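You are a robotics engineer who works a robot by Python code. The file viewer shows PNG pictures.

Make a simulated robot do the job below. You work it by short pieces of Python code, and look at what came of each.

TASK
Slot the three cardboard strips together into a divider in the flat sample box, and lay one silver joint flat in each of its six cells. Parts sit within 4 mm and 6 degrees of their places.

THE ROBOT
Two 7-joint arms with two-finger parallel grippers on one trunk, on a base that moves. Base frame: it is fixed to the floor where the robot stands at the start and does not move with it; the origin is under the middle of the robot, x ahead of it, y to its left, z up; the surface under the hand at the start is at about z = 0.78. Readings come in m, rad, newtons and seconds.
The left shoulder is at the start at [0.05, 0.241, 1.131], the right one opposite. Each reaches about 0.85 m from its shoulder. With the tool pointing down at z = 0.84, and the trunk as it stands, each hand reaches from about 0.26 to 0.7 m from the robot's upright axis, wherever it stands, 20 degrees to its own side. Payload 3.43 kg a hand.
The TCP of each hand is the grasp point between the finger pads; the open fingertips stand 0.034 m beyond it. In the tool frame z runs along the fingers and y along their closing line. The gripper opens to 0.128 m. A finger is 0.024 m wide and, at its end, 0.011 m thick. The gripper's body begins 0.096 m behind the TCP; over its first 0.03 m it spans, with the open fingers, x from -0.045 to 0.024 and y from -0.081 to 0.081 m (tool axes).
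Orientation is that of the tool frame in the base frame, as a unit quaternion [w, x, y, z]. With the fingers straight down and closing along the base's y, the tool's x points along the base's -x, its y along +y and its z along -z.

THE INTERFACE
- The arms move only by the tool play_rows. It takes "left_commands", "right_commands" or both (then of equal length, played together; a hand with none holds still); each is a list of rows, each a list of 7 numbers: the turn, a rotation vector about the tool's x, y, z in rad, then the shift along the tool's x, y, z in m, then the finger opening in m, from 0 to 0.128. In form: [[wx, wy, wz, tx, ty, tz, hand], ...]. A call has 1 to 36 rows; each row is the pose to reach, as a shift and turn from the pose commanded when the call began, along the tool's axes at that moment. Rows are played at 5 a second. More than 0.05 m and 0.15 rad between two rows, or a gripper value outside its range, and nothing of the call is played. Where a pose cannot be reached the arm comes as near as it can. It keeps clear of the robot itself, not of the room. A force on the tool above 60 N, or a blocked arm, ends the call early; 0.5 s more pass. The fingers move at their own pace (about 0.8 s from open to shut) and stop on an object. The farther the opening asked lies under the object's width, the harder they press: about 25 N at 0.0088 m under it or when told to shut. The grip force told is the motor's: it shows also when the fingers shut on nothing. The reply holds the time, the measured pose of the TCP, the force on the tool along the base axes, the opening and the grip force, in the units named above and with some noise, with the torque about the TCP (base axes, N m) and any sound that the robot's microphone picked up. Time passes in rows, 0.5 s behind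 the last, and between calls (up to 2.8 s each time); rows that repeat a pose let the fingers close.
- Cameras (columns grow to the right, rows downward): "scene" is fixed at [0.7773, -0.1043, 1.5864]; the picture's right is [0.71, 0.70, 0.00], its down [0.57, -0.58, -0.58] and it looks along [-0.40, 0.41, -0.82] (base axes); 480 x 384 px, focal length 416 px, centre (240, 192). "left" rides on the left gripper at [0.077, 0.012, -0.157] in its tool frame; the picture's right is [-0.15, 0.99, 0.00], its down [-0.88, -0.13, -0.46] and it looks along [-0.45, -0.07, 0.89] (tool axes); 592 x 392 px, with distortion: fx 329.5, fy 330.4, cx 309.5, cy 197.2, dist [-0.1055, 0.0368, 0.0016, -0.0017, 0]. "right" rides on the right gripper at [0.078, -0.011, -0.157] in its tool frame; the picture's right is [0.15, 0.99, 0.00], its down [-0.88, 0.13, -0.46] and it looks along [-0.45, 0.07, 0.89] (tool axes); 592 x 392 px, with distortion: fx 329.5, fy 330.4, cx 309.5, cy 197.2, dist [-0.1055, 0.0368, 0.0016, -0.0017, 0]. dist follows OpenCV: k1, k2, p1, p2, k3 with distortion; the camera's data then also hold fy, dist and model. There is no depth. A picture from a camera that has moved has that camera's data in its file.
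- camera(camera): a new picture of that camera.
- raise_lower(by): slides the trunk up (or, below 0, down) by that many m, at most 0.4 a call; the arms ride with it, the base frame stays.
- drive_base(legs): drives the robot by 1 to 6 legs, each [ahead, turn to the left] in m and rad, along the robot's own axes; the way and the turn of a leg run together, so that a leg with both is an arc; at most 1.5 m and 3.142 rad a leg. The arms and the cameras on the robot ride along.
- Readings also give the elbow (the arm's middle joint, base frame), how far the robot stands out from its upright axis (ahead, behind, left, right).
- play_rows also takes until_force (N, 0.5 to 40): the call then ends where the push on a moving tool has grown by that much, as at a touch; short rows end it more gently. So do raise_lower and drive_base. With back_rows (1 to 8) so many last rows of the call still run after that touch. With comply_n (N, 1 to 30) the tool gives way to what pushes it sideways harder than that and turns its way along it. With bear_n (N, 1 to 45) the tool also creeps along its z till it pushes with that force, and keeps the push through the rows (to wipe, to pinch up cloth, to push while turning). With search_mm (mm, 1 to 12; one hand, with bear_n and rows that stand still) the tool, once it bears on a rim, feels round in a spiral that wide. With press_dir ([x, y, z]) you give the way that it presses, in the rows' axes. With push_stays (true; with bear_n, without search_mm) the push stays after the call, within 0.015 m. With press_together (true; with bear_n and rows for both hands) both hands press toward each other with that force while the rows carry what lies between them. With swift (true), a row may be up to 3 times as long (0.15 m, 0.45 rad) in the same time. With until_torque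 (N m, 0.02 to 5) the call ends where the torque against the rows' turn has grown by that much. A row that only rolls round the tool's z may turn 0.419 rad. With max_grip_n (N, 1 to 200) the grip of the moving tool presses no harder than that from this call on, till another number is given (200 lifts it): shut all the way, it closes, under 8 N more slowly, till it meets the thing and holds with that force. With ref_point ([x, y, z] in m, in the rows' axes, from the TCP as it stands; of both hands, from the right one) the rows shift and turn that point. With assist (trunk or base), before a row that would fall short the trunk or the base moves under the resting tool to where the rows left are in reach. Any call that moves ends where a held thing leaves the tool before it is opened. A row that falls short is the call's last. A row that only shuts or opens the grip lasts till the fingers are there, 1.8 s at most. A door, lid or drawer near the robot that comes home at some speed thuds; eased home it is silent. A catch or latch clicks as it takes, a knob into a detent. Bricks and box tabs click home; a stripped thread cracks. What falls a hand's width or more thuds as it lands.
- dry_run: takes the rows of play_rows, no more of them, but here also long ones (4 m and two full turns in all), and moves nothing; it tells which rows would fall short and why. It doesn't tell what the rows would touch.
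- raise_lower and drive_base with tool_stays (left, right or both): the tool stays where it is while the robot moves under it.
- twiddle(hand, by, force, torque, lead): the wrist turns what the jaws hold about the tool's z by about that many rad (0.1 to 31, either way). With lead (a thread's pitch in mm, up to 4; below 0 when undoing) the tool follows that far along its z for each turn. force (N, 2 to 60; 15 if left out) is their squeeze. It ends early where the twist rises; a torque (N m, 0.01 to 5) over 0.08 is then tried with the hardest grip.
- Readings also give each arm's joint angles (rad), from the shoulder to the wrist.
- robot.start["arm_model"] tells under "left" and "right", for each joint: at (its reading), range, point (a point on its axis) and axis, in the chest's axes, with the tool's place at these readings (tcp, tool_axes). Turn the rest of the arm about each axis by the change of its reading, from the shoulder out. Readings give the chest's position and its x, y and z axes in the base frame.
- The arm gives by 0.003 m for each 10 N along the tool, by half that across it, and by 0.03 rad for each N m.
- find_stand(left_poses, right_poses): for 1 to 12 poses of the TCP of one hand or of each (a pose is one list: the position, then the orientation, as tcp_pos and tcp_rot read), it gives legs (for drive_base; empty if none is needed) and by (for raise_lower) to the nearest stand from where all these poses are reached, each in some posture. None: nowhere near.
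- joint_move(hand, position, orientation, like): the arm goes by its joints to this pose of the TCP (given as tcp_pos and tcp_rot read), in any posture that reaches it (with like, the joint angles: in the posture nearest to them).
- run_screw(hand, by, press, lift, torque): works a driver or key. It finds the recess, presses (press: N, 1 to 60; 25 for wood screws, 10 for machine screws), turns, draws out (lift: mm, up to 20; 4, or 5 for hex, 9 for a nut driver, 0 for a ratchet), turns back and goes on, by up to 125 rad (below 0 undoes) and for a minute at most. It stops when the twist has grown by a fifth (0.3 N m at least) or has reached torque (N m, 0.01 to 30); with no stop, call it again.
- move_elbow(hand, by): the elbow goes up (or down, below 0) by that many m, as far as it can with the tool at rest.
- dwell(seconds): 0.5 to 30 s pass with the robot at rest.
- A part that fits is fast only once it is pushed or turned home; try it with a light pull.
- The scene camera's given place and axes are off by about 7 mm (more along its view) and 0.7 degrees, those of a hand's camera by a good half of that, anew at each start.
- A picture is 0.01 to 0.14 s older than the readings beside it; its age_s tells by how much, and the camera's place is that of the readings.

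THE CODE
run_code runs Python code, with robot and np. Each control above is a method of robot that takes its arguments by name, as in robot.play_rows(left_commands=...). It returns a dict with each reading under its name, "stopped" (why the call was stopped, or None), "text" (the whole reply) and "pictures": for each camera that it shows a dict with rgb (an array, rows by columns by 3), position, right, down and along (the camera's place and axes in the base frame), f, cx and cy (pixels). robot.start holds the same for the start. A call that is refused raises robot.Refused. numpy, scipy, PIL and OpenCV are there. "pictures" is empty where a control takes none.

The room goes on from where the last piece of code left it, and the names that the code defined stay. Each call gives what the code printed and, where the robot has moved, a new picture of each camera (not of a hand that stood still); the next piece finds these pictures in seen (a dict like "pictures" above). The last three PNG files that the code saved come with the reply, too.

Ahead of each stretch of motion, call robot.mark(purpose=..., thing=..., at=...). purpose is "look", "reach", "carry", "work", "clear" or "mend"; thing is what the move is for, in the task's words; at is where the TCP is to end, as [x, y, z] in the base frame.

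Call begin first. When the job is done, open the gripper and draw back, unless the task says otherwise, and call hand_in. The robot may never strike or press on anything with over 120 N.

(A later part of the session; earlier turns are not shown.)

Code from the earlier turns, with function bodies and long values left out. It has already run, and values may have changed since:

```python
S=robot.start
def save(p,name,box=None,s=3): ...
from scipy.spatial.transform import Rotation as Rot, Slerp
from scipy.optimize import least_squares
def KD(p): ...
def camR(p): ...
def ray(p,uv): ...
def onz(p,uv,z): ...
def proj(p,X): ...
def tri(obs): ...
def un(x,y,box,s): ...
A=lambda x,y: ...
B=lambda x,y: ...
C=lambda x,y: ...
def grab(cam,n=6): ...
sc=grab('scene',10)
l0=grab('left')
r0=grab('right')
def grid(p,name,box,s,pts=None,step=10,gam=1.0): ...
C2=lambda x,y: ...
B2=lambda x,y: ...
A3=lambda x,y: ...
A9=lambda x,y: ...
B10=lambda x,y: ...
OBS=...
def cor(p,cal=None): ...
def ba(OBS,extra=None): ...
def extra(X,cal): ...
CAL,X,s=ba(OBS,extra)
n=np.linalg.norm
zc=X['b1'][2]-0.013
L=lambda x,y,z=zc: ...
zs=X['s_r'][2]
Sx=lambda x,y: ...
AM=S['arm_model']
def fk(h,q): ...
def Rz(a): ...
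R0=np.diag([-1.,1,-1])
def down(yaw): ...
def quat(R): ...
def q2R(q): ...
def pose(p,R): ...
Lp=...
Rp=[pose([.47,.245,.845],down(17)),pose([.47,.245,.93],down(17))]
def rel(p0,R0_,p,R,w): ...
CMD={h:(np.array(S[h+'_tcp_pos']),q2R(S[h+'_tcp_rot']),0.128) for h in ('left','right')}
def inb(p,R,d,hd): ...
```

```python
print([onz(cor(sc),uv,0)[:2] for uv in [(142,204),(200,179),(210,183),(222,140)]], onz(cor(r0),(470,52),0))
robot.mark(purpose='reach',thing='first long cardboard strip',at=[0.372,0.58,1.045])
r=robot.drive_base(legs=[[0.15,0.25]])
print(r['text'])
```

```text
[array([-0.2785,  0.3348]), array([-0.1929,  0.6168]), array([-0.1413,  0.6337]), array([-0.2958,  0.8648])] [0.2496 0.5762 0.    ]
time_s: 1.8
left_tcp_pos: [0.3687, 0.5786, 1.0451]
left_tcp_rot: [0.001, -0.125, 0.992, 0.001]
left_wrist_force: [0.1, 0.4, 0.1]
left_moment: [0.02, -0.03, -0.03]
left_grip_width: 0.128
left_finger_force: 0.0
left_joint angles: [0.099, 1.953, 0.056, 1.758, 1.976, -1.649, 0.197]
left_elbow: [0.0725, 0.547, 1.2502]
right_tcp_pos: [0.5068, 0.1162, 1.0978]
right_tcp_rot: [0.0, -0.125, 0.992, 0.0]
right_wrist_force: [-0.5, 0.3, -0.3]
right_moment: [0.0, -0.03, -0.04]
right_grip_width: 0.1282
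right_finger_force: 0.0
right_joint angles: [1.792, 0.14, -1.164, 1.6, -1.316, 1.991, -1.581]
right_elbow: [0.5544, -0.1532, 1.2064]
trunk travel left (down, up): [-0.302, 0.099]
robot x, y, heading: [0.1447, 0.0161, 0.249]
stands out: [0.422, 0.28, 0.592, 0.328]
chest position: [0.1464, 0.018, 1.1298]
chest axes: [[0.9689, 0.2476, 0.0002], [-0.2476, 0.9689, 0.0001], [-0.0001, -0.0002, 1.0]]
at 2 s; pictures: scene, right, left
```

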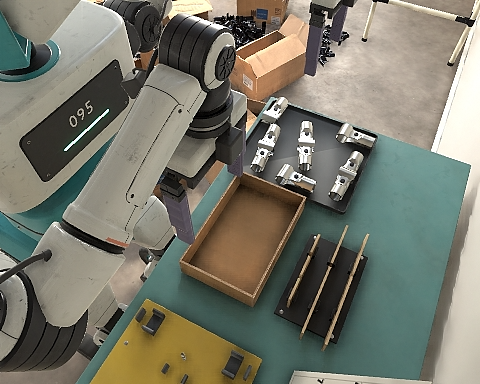

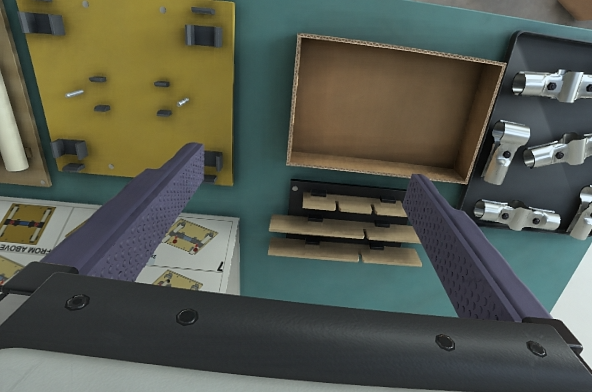

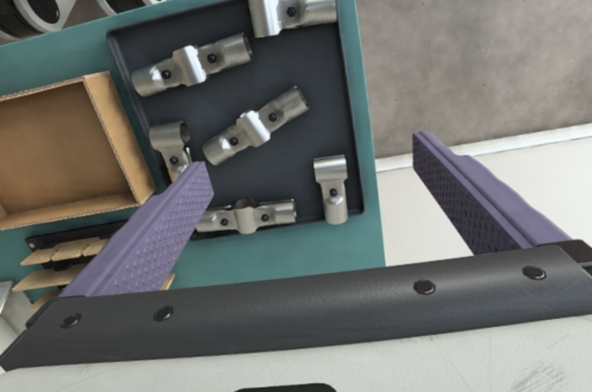

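```python
r1=grab('right'); l1=grab('left')
print(r1['sd'],r1['position'],l1['position'],seen['right']['position'], r1['right'],r1['along'])
grid(r1,'a.png',(260,170,440,280),8,gam=0.8)
grid(r1,'b.png',(275,20,592,245),5,gam=0.8)
grid(l1,'c.png',(0,0,380,310),4,gam=0.8)
```

```text
[0. 0. 0.] [0.4333 0.0839 1.2559] [0.2906 0.5719 1.2005] [0.4333 0.0839 1.2559] [-0.3864  0.9224 -0.0005] [ 0.4216  0.176  -0.8896]
at 2 s; pictures: a.png, b.png, c.png
```

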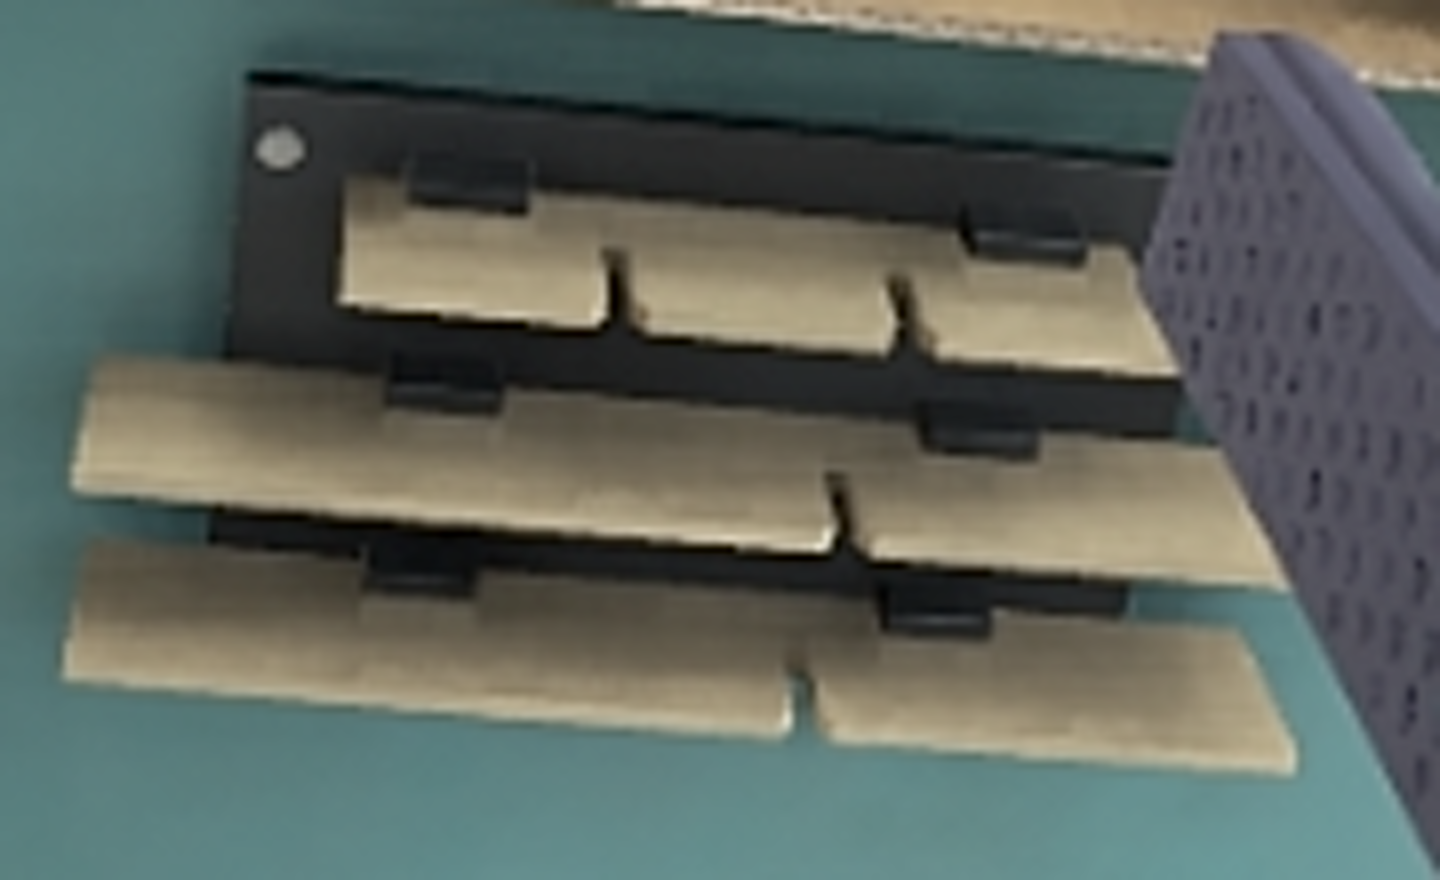

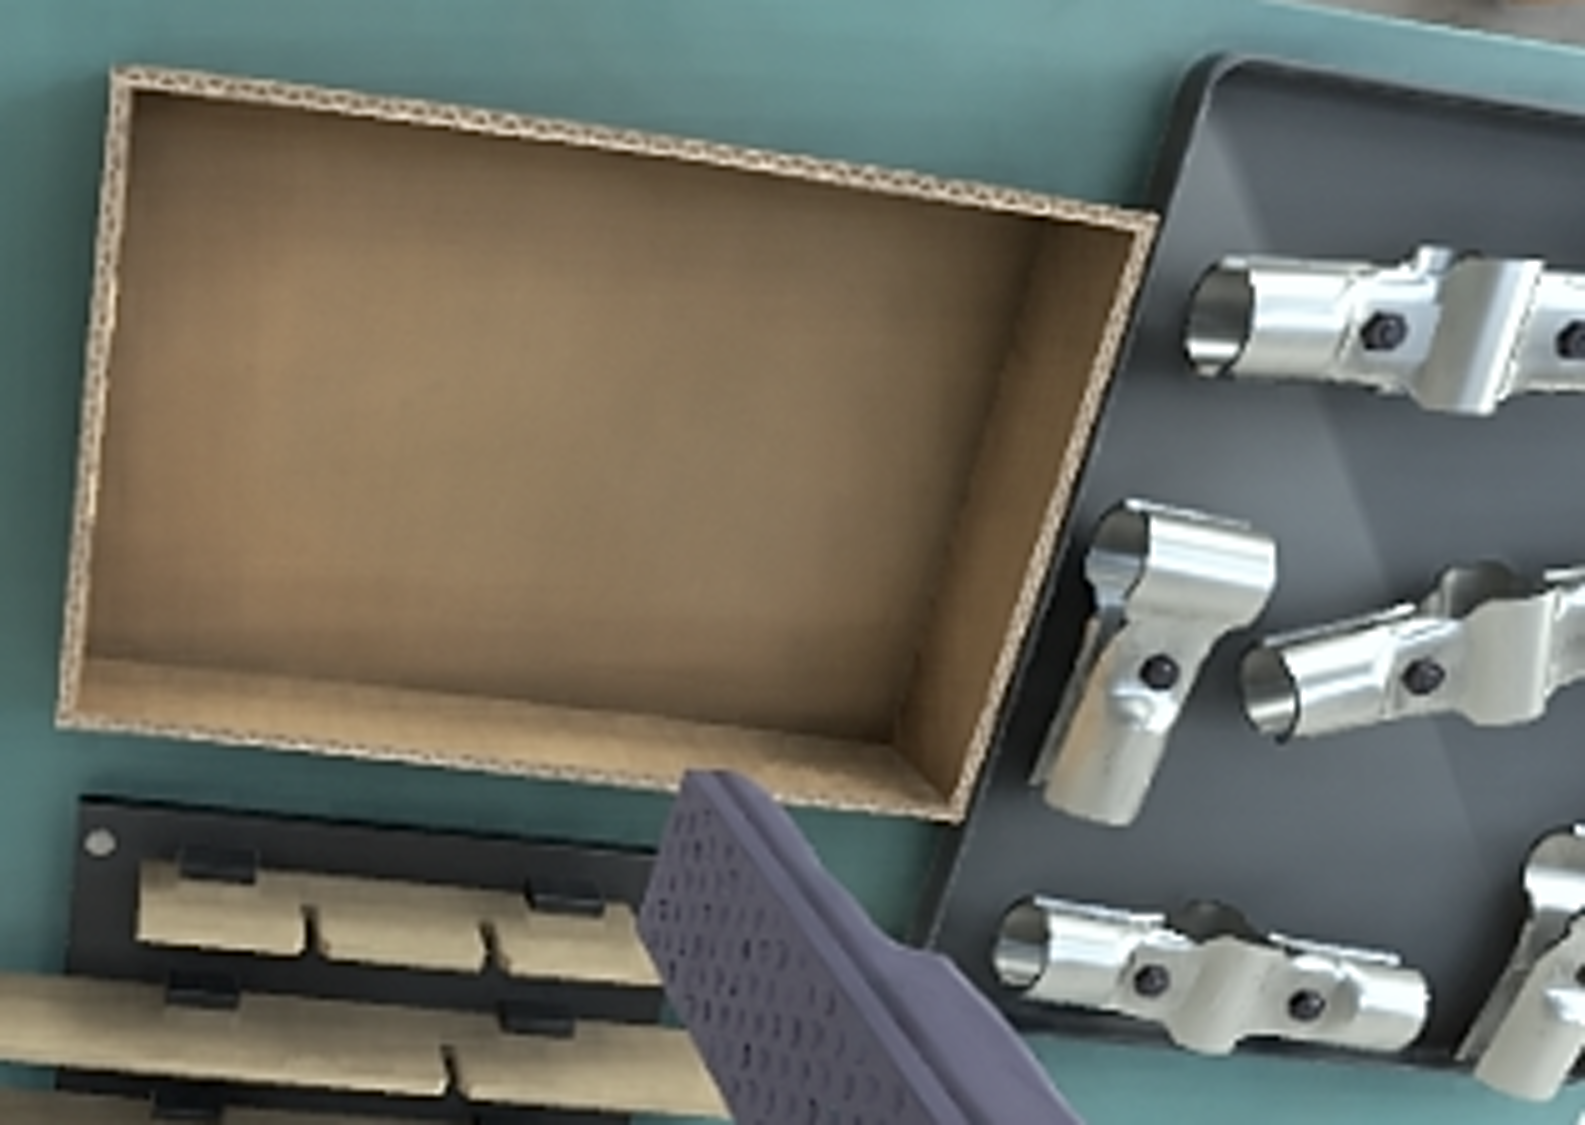

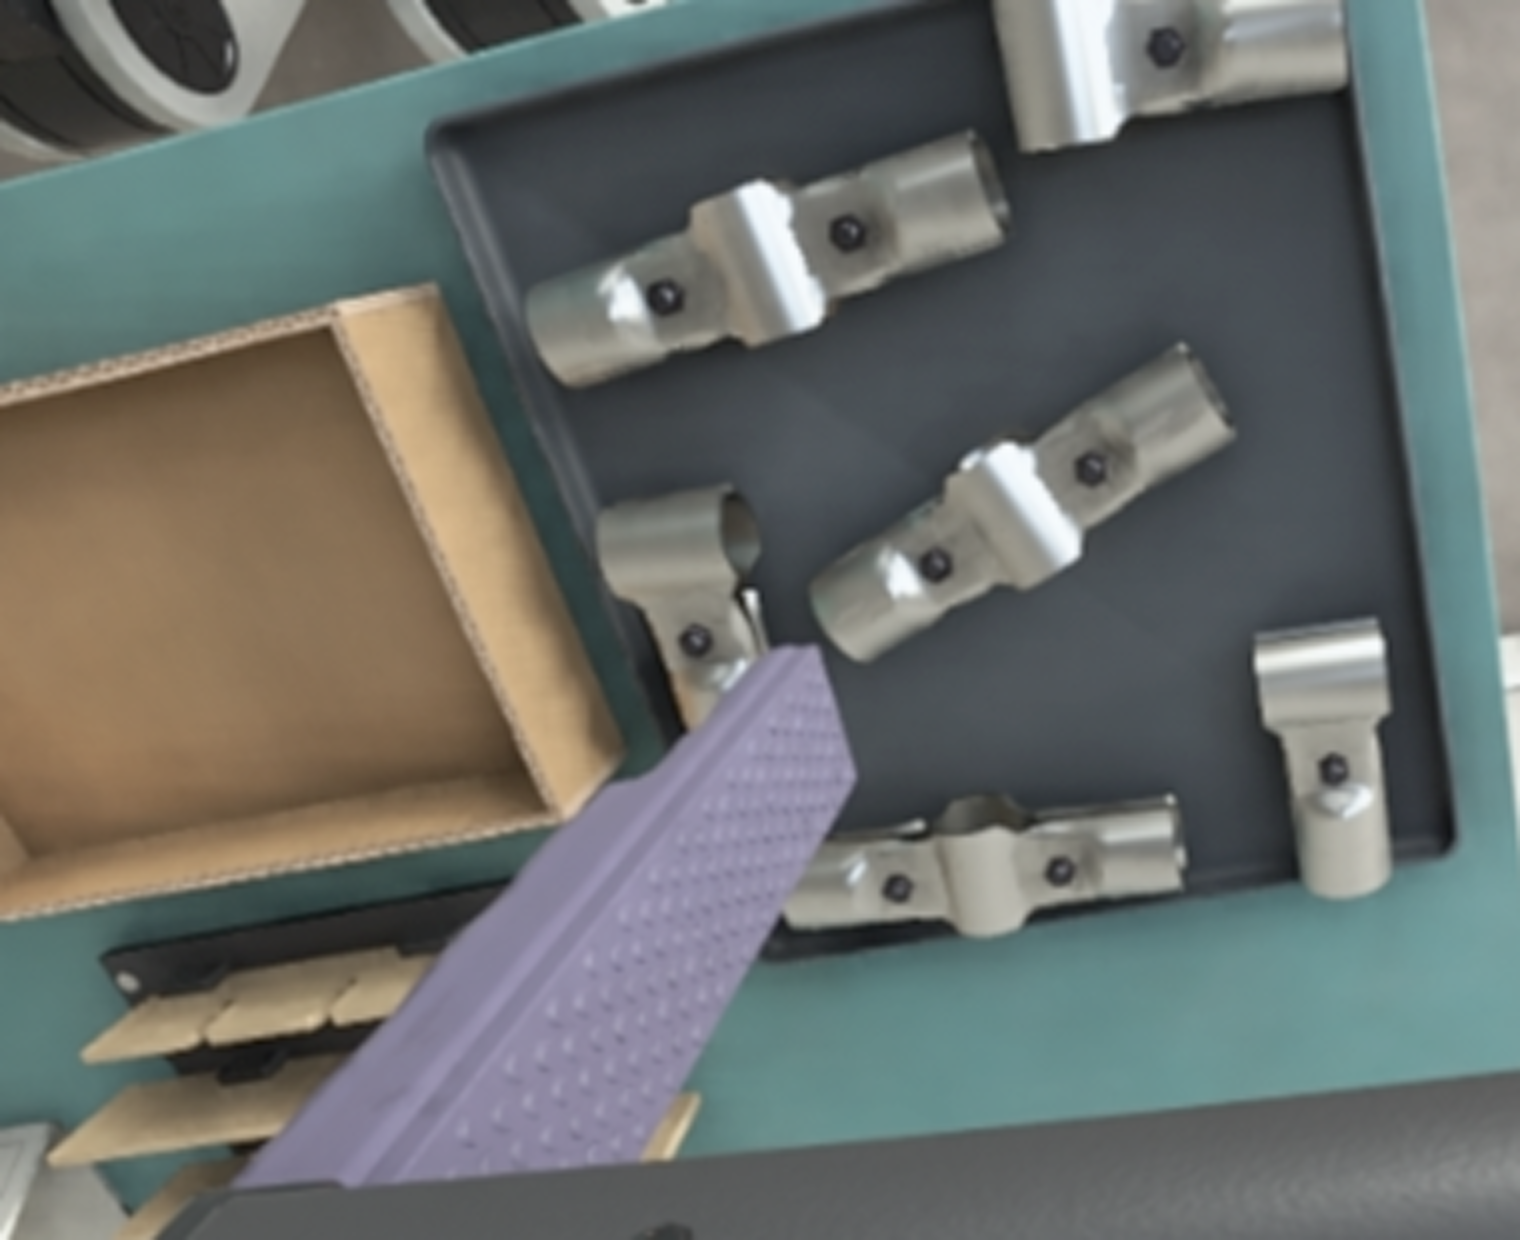

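```python
D8=lambda x,y:(r1,un(x,y,(260,170),8)); D5=lambda x,y:(r1,un(x,y,(275,20),5)); E4=lambda x,y:(l1,un(x,y,(0,0),4))
def add(**k):
    for a,b in k.items(): OBS.setdefault(a,[]).extend(b)
add(nr=[D5(112,66)],nl=[D5(1159,216),E4(338,303)],fl=[D5(960,824),E4(563,822)],fr=[D5(56,726)],b1=[D5(1384,332),E4(664,297)],b2=[D5(1158,672),E4(694,640)],b3=[D5(1151,980),E4(898,887)],
 b4=[E4(847,232)],b5=[E4(1165,47)],b6=[D5(1423,676),E4(935,565)],b7=[E4(1091,468)],b8=[D5(1306,1004),E4(1060,871)],b9=[E4(1333,769)],s_r=[D8(338,305),E4(83,1062)],m_r=[D8(71,491),E4(50,1163)],screw=[D8(280,148),E4(126,982)],
 f_r=[D8(62,680),A9(562,1166)],f_l=[D8(1298,775),A9(940,172)])
OBS['s_r'][0]=A9(229,768); OBS['m_r'][0]=A9(348,1067)
def dpose(p,d):
    q=dict(p); q['position']=p['position']+d[:3]; R=Rot.from_rotvec(d[3:]).as_matrix()@camR(p); q['right'],q['down'],q['along']=R.T; return q
def cor(p,cal=None,d=None):
    c=(cal or CAL)[p['cam']]; R=camR(p); q=dict(p)
    q['position']=np.array(p['position'])+R@c[:3]; R=R@Rot.from_rotvec(c[3:]).as_matrix()
    q['right'],q['down'],q['along']=R.T
    d=p.get('d') if d is None else d
    return q if d is None else dpose(q,d)
def ba(OBS,extra=None):
    names=list(OBS); X0=np.array([tri([(cor(p),uv) for p,uv in OBS[n]])[0] for n in names])
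    views=list({id(p):p for o in OBS.values() for p,uv in o}.values()); nv=len(views)
    per=[[(i,uv) for i,nm in enumerate(names) for p,uv in OBS[nm] if p is v] for v in views]
    sig={'scene':[.004,.004,.008,.007,.007,.007],'left':[.0023,.0023,.004,.004,.004,.004],'right':[.0023,.0023,.004,.004,.004,.004]}
    def f(x):
        cal={k:x[6*i:6*i+6] for i,k in enumerate(CAL)}; dv=x[18:18+6*nv].reshape(-1,6); XX=x[18+6*nv:].reshape(-1,3)
        r=[cal[k]/sig[k] for k in cal]
        for v,d,o in zip(views,dv,per):
            r.append(d/np.array([.0006]*3+[.001]*3)*(100 if v['cam']=='scene' else 1))
            r.append(((proj(cor(v,cal,d),XX[[i for i,_ in o]])-np.array([uv for _,uv in o]))/0.4).ravel())
        if extra: r.append(extra(dict(zip(names,XX)),cal))
        return np.concatenate(r)
    s=least_squares(f,np.r_[np.concatenate(list(CAL.values())),np.zeros(6*nv),X0.ravel()],x_scale=0.001,loss='soft_l1',max_nfev=40)
    for v,d in zip(views,s.x[18:18+6*nv].reshape(-1,6)): v['d']=d
    return {k:s.x[6*i:6*i+6] for i,k in enumerate(CAL)},dict(zip(names,s.x[18+6*nv:].reshape(-1,3))),s
CAL,X,s=ba(OBS,extra); print(CAL,s.cost)
vv=(X['nl']-X['nr']+X['fl']-X['fr']); YAW=np.degrees(np.arctan2(-vv[0],vv[1])); print('yaw',YAW)
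BC=(X['nl']+X['nr']+X['fl']+X['fr'])/4; RIM=BC[2]; BC[2]=0; print(BC,RIM)
toB=lambda p:(np.array(p)-BC)@Rz(YAW); frB=lambda *p:BC+Rz(YAW)@np.array(p)
for k,v in X.items(): print(k,v,toB(v))
def onpl(p,uv,P,N):
    o,d=ray(cor(p),uv); return o+d*((P-o)@N)/(d@N)
U=Rz(YAW)[:,0];V=Rz(YAW)[:,1]
Nr=Rz(17.2)[:,0]
for nm,pts in dict(s_r=[(338,305),(345,178),(606,290),(629,292),(600,330),(645,334),(613,250),(893,315),(917,317),(1125,247),(410,205),(530,214),(975,258),(1085,266)],m_r=[(71,491),(98,355),(832,510),(853,512),(826,552),(872,557),(833,473)],f_r=[(62,680),(88,540),(792,700),(815,702),(1240,630),(1298,775)]).items():
    for q in pts: print(nm,q,toB(onpl(*D8(*q),X[nm]-0.004*Nr,Nr)))
print('inner',[toB(onz(cor(r1),D5(*q)[1],RIM)) for q in [(133,91),(1135,232),(948,803),(78,710)]])
print('floor',toB(onpl(*D5(893,743),frB(.0795,0,0),U)),toB(onpl(*D5(86,655),frB(.0795,0,0),U)))
for q in [(488,172),(740,90),(927,168),(218,762),(337,1062),(550,1162)]: print(toB(onz(cor(sc),A9(*q)[1],X['s_r'][2])))
```

```text
{'scene': array([-0.0004, -0.0002, -0.0021, -0.0026,  0.0025,  0.0052]), 'left': array([ 0.0009,  0.0026, -0.0014, -0.0003, -0.0039, -0.0059]), 'right': array([ 0.0001, -0.0039,  0.0016,  0.0026,  0.0064, -0.0007])} 20.582016219030006
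yaw 16.728660021964554
[0.4766 0.2212 0.    ] 0.830024856551773
nr [0.4347 0.0718 0.83  ] [-0.0831 -0.131   0.83  ]
nl [0.3584 0.3228 0.8295] [-0.084   0.1313  0.8295]
fl [0.5194 0.3705 0.8304] [0.084  0.1307 0.8304]
fr [0.5939 0.1197 0.8302] [ 0.0831 -0.131   0.8302]
b1 [0.3519 0.4097 0.811 ] [-0.0651  0.2164  0.811 ]
b2 [0.4584 0.4117 0.8109] [0.0375 0.1877 0.8109]
b3 [0.5441 0.4769 0.8109] [0.1383 0.2254 0.8109]
b4 [0.3299 0.4632 0.811 ] [-0.0709  0.274   0.811 ]
b5 [0.2739 0.5486 0.8109] [-0.0999  0.3718  0.8109]
b6 [0.4252 0.4897 0.8111] [0.0281 0.2719 0.8111]
b7 [0.3901 0.5362 0.811 ] [0.0078 0.3266 0.811 ]
b8 [0.5307 0.5335 0.8109] [0.1417 0.2835 0.8109]
b9 [0.4815 0.622  0.8109] [0.1201 0.3824 0.8109]
s_r [0.6463 0.165  0.8323] [ 0.1464 -0.1027  0.8323]
m_r [0.703  0.1335 0.8321] [ 0.1916 -0.1491  0.8321]
screw [0.6408 0.1501 0.7894] [ 0.1368 -0.1154  0.7894]
screw2 [0.5857 0.3262 0.7896] [0.1348 0.0692 0.7896]
nr_bot [0.4342 0.0719 0.7807] [-0.0836 -0.1308  0.7807]
f_r [0.7456 0.1474 0.8319] [ 0.2364 -0.1482  0.8319]
f_l [0.6723 0.3884 0.831 ] [0.2355 0.1038 0.831 ]
s_r (338, 305) [ 0.1424 -0.103   0.8398]
s_r (345, 178) [ 0.1424 -0.1024  0.7882]
s_r (606, 290) [ 0.142  -0.0536  0.8253]
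s_r (629, 292) [ 0.1419 -0.0493  0.8253]
s_r (600, 330) [ 0.142  -0.0558  0.8407]
s_r (645, 334) [ 0.1419 -0.0476  0.8407]
s_r (613, 250) [ 0.1419 -0.051   0.8089]
s_r (893, 315) [0.1415 0.0005 0.8253]
s_r (917, 317) [0.1415 0.0051 0.8253]
s_r (1125, 247) [0.1411 0.0549 0.7878]
s_r (410, 205) [ 0.1423 -0.0897  0.7975]
s_r (530, 214) [ 0.1421 -0.0663  0.7968]
s_r (975, 258) [0.1413 0.0216 0.7987]
s_r (1085, 266) [0.1411 0.0441 0.7979]
m_r (71, 491) [ 0.1876 -0.1484  0.8384]
m_r (98, 355) [ 0.1876 -0.1483  0.7878]
m_r (832, 510) [ 0.1864 -0.0024  0.8233]
m_r (853, 512) [0.1864 0.0018 0.8234]
m_r (826, 552) [ 0.1864 -0.0058  0.8382]
m_r (872, 557) [0.1864 0.003  0.8387]
m_r (833, 473) [ 0.1864 -0.0001  0.8096]
f_r (62, 680) [ 0.2324 -0.1481  0.8368]
f_r (88, 540) [ 0.2324 -0.1478  0.7883]
f_r (792, 700) [ 0.2312 -0.0023  0.8249]
f_r (815, 702) [0.2311 0.0024 0.825 ]
f_r (1240, 630) [0.2303 0.1026 0.7881]
f_r (1298, 775) [0.2303 0.1002 0.8379]
inner [array([-0.0786, -0.1258,  0.83  ]), array([-0.0793,  0.1261,  0.83  ]), array([0.0783, 0.1253, 0.83  ]), array([ 0.0782, -0.1254,  0.83  ])]
floor [0.0795 0.1295 0.7803] [ 0.0795 -0.1253  0.7803]
[0.1428 0.0548 0.8323]
[0.1873 0.1025 0.8323]
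[0.2324 0.1023 0.8323]
[ 0.1438 -0.1034  0.8323]
[ 0.1896 -0.1494  0.8323]
[ 0.2342 -0.1482  0.8323]
at 2 s; pictures: none, as the robot has not moved
```

```python
CAMT={}
for h,ps,rs in (('left',[l0,l1],[S,r]),('right',[r0,r1],[S,r])):
    Rm=Rot.from_matrix([q2R(x[h+'_tcp_rot']).T@camR(p) for p,x in zip(ps,rs)]).mean().as_matrix()
    tm=[ (camR(p)@Rm.T).T@(p['position']-np.array(x[h+'_tcp_pos'])) for p,x in zip(ps,rs)]
    print(h,Rm.T,tm); CAMT[h]=(np.mean(tm,0),Rm)
LOG=[S,r]
def sync(h,r):
    CMD[h]=(np.array(r[h+'_tcp_pos']),q2R(r[h+'_tcp_rot']),CMD[h][2])
sync('left',r);sync('right',r)
def Ru(a): return Rot.from_rotvec(U*np.radians(a)).as_matrix()
def Rv(a): return Rot.from_rotvec(V*np.radians(a)).as_matrix()
from scipy.ndimage import gaussian_filter1d
def dense(h,wps,vmax,wmax,blend):
    W=[CMD[h]]+[(np.array(p,float),R,w) for p,R,w in wps]
    seg=[max(n(b[0]-a[0])/vmax,Rot.from_matrix(a[1].T@b[1]).magnitude()/wmax,1e-3) for a,b in zip(W,W[1:])]
    T=np.r_[0,np.cumsum(seg)]; t=np.linspace(0,T[-1],601)
    Q=Slerp(T,Rot.from_matrix([w[1] for w in W]))(t).as_quat()
    for i in range(1,len(Q)):
        if Q[i]@Q[i-1]<0: Q[i]*=-1
    Y=np.c_[np.array([np.interp(t,T,[w[0][k] for w in W]) for k in range(3)]).T,Q,np.interp(t,T,[w[2] for w in W])]
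    if len(W)>2 and blend>0:
        Yp=np.r_[2*Y[0]-Y[:0:-1],Y,2*Y[-1]-Y[-2::-1]]
        Y=gaussian_filter1d(Yp,min(blend/T[-1]*600,120),axis=0)[600:1201]
    return Y,T[-1]
def prof(N):
    k=np.arange(N)+.5; v=np.minimum(1,np.minimum(k,N-k)/2.); return np.cumsum(v)/v.sum(),v.max()/v.sum()
def plan(vmax=0.04,wmax=0.135,blend=0.35,hold=0,nmin=2,**H):
    D={h:dense(h,w,vmax,wmax,blend) for h,w in H.items()}; T=max(d[1] for d in D.values())
    N=nmin
    while prof(N)[1]*T>1: N+=1
    s=prof(N)[0]; out={}
    for h,(Y,_) in D.items():
        Z=np.array([np.interp(s,np.linspace(0,1,601),Y[:,k]) for k in range(8)]).T
        rows=[rel(*CMD[h][:2],z[:3],Rot.from_quat(z[3:7]).as_matrix(),np.clip(z[7],0,.128)) for z in Z]
        out[h+'_commands']=rows+[rows[-1]]*hold
    return out
def show(r,hs):
    print('t',r['time_s'],'stopped',r['stopped'],[l for l in r['text'].split('\n') if l.split(':')[0] not in S])
    for h in hs:
        R=q2R(r[h+'_tcp_rot'])
        print(h,'B',toB(r[h+'_tcp_pos']),'cmd',toB(CMD[h][0]),'rot err(B,deg)',np.round(np.degrees(Rot.from_matrix(R@CMD[h][1].T).as_rotvec())@Rz(YAW),2),'F',np.round(np.array(r[h+'_wrist_force'])@Rz(YAW),1),'M',np.round(np.array(r[h+'_moment'])@Rz(YAW),2),'w',r[h+'_grip_width'],r[h+'_finger_force'],'q',r[h+'_joint angles'],'chest',r['chest position'])
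def go(opt={},dry=False,**k):
    H={h:k[h] for h in ('left','right') if h in k}; rows=plan(**k)
    d=robot.dry_run(**rows)['text']
    if dry or 'every row is in reach' not in d:
        print(len(list(rows.values())[0]),'rows;',d)
        if dry: return
        raise RuntimeError('not in reach')
    r=robot.play_rows(**rows,**opt); LOG.append(r)
    for h,w in H.items(): CMD[h]=(np.array(w[-1][0],float),w[-1][1],w[-1][2])
    show(r,H)
    if r['stopped']:
        for h in H: sync(h,r)
    return r
RW=(frB(0,-0.30,0.99),Ru(45)@down(YAW),0.04)
RH=(frB(0.02,-0.15,1.0),Ru(90)@down(YAW),0.04)
RP=(frB(0,0.023,0.90),down(YAW),0.04); RP2=(frB(0,0.023,0.84),down(YAW),0.04)
print(RH[1])
print(robot.dry_run(right_commands=[rel(*CMD['right'][:2],*x) for x in (RW,RH,RP,RP2)])['text'])
go(right=[RW],dry=True)
def ik(h,p,R,q0,r,w=0.02):
    c=np.array(r['chest position']);Rc=np.array(r['chest axes']).T; rg=np.array(AM[h]['range'])
    def f(q):
        a,b,_=fk(h,q); return np.r_[(Rc@a+c-p)*10,Rot.from_matrix(Rc@b@R.T).as_rotvec()*3,w*(q-q0)]
    s=least_squares(f,q0,bounds=(rg[:,0],rg[:,1])); return s.x,n(s.fun[:6]),Rc@fk(h,s.x)[2][3]+c
LS=down(17.1-90)
for P in [(0.189,0.04,0.93),(0.189,0.04,0.845),(0.234,0.04,0.845),(0.234,0.04,0.91),(-0.027,0.063,0.91),(-0.027,0.063,0.84)]:
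    print(P,*ik('left',frB(*P),LS,np.array([1.5,0.5,1.2,1.0,1.5,-1.6,-1.0]),r))
go(left=[(frB(0.189,0.04,0.93),LS,0.035)],dry=True)
```

```text
left [[-0.1459  0.9893  0.0018]
 [-0.8813 -0.1292 -0.4546]
 [-0.4496 -0.0679  0.8907]] [array([ 0.0774,  0.0112, -0.1568]), array([ 0.0771,  0.0132, -0.1555])]
right [[ 0.1463  0.9892  0.0009]
 [-0.8803  0.1306 -0.4561]
 [-0.4513  0.0659  0.8899]] [array([ 0.0776, -0.0123, -0.1554]), array([ 0.0791, -0.0131, -0.1582])]
[[-0.9577 -0.     -0.2878]
 [-0.2878  0.      0.9577]
 [ 0.      1.     -0.    ]]
every row is in reach
8 rows; every row is in reach
(0.189, 0.04, 0.93) [ 1.2489  0.3375 -0.8666  1.2718  1.0609 -2.0071 -0.814 ] 0.00040884055083172647 [0.3908 0.4204 1.0481]
(0.189, 0.04, 0.845) [ 0.9621  0.203  -0.5862  1.2654  0.6523 -2.0071 -0.995 ] 0.00029637883859040304 [0.3748 0.3786 0.9687]
(0.234, 0.04, 0.845) [ 1.0577  0.07   -0.4533  0.9594  0.4558 -1.9263 -1.1769] 0.00023490564984443994 [0.4021 0.3456 0.9935]
(0.234, 0.04, 0.91) [ 1.2002  0.1286 -0.5798  0.9746  0.6518 -2.0071 -1.0927] 0.00029753116202584773 [0.4129 0.3648 1.0337]
(-0.027, 0.063, 0.91) [ 1.0511  0.7452 -0.931   2.2546  1.4315 -2.0071 -0.1662] 0.0005945242486221531 [0.2926 0.5091 1.0218]
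(-0.027, 0.063, 0.84) [ 0.7441  0.6973 -0.8478  2.2381  1.1326 -2.0071 -0.3092] 0.0006023630242120745 [0.2605 0.4897 0.957 ]
14 rows; left hand would fall short: row 12, 13, 14 (row 12: joint 1, 2 at its end (1 is at the shoulder); short by 0.021 m and 0.07 rad; another posture of the arm reaches the last pose; with assist the robot looks for a place from which the rows are in reach)
at 2 s; pictures: scene
```

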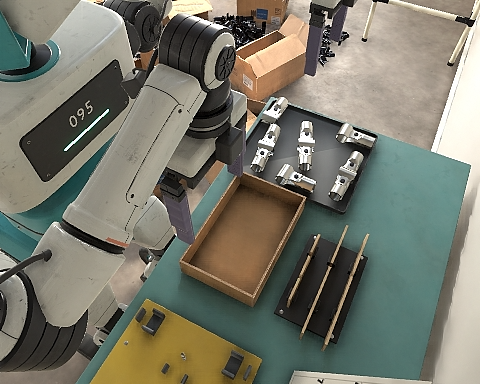

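```python
fl=lambda p:[round(float(x),4) for x in p]
robot.mark(purpose='reach',thing='short cardboard strip (ready for the handover)',at=fl(RW[0]))
r=go(right=[RW])
LS=down(YAW+0.3-90)
ph=frB(0.188,0.042,0.915)
q,e,el=ik('left',ph,LS,np.array([1.6,0.42,-1.45,1.27,1.4,-1.75,-0.7]),r); print(q,e,el)
robot.mark(purpose='reach',thing='first long cardboard strip',at=fl(frB(0.188,0.042,0.844)))
r=robot.joint_move(hand='left',position=fl(ph),orientation=quat(LS),like=fl(q)); LOG.append(r)
CMD['left']=(ph,LS,0.128); show(r,['left','right'])
```

```text
t 3.9 stopped None ["right joints allow a turn about the tool's z of: [5.585, -0.524]"]
right B [ 0.0007 -0.3023  0.9916] cmd [-0.   -0.3   0.99] rot err(B,deg) [ 0.12 -0.24 -0.27] F [-1.   0.2 -0.1] M [0.   0.   0.01] w 0.0401 0.0 q [1.108, 1.258, -0.946, 2.025, -1.009, 1.288, -2.484] chest [0.1474, 0.0179, 1.1324]
[ 1.5095  0.4775 -1.4066  1.2911  1.4806 -1.6862 -0.7202] 2.5915271826319027e-05 [0.3804 0.4553 1.1184]
t 7.3 stopped None []
left B [0.1892 0.0427 0.9141] cmd [0.188 0.042 0.915] rot err(B,deg) [ 0.09  0.07 -0.04] F [-0.6  0.2 -0.1] M [ 0.    0.01 -0.02] w 0.128 0.0 q [1.534, 0.475, -1.443, 1.279, 1.506, -1.67, -0.724] chest [0.1475, 0.018, 1.1324]
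right B [ 0.0008 -0.302   0.9913] cmd [-0.   -0.3   0.99] rot err(B,deg) [-0.14 -0.2  -0.27] F [-0.8  0.1  0.6] M [-0.01  0.02 -0.03] w 0.0401 0.0 q [1.133, 1.262, -0.974, 2.025, -1.004, 1.283, -2.485] chest [0.1475, 0.018, 1.1324]
at 7 s; pictures: scene, right, left
```

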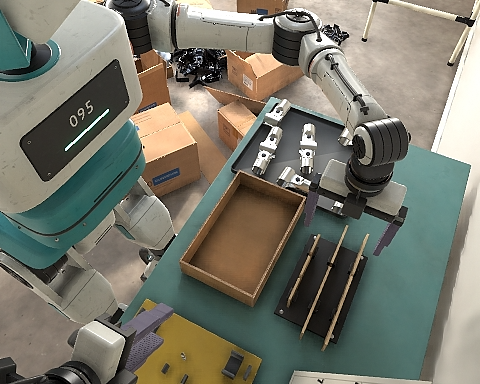

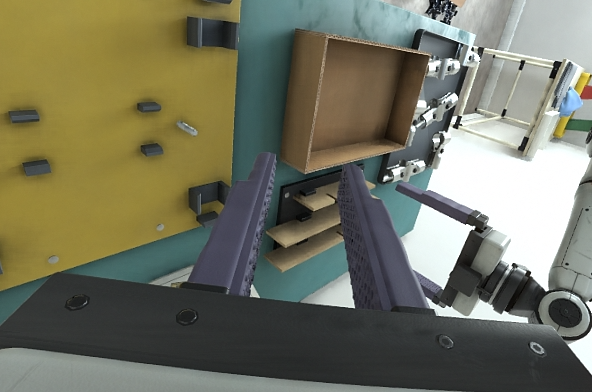

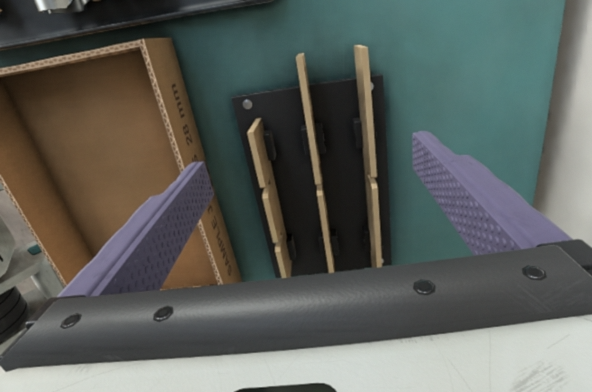

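```python
l2=grab('left'); r2=grab('right'); s2=grab('scene')
grid(l2,'a.png',(120,20,450,290),5,gam=0.8)
grid(r2,'b.png',(250,10,510,290),5,gam=0.8)
grid(s2,'c.png',(290,160,420,290),8,gam=0.8)
```

```text
at 7 s; pictures: a.png, b.png, c.png
```

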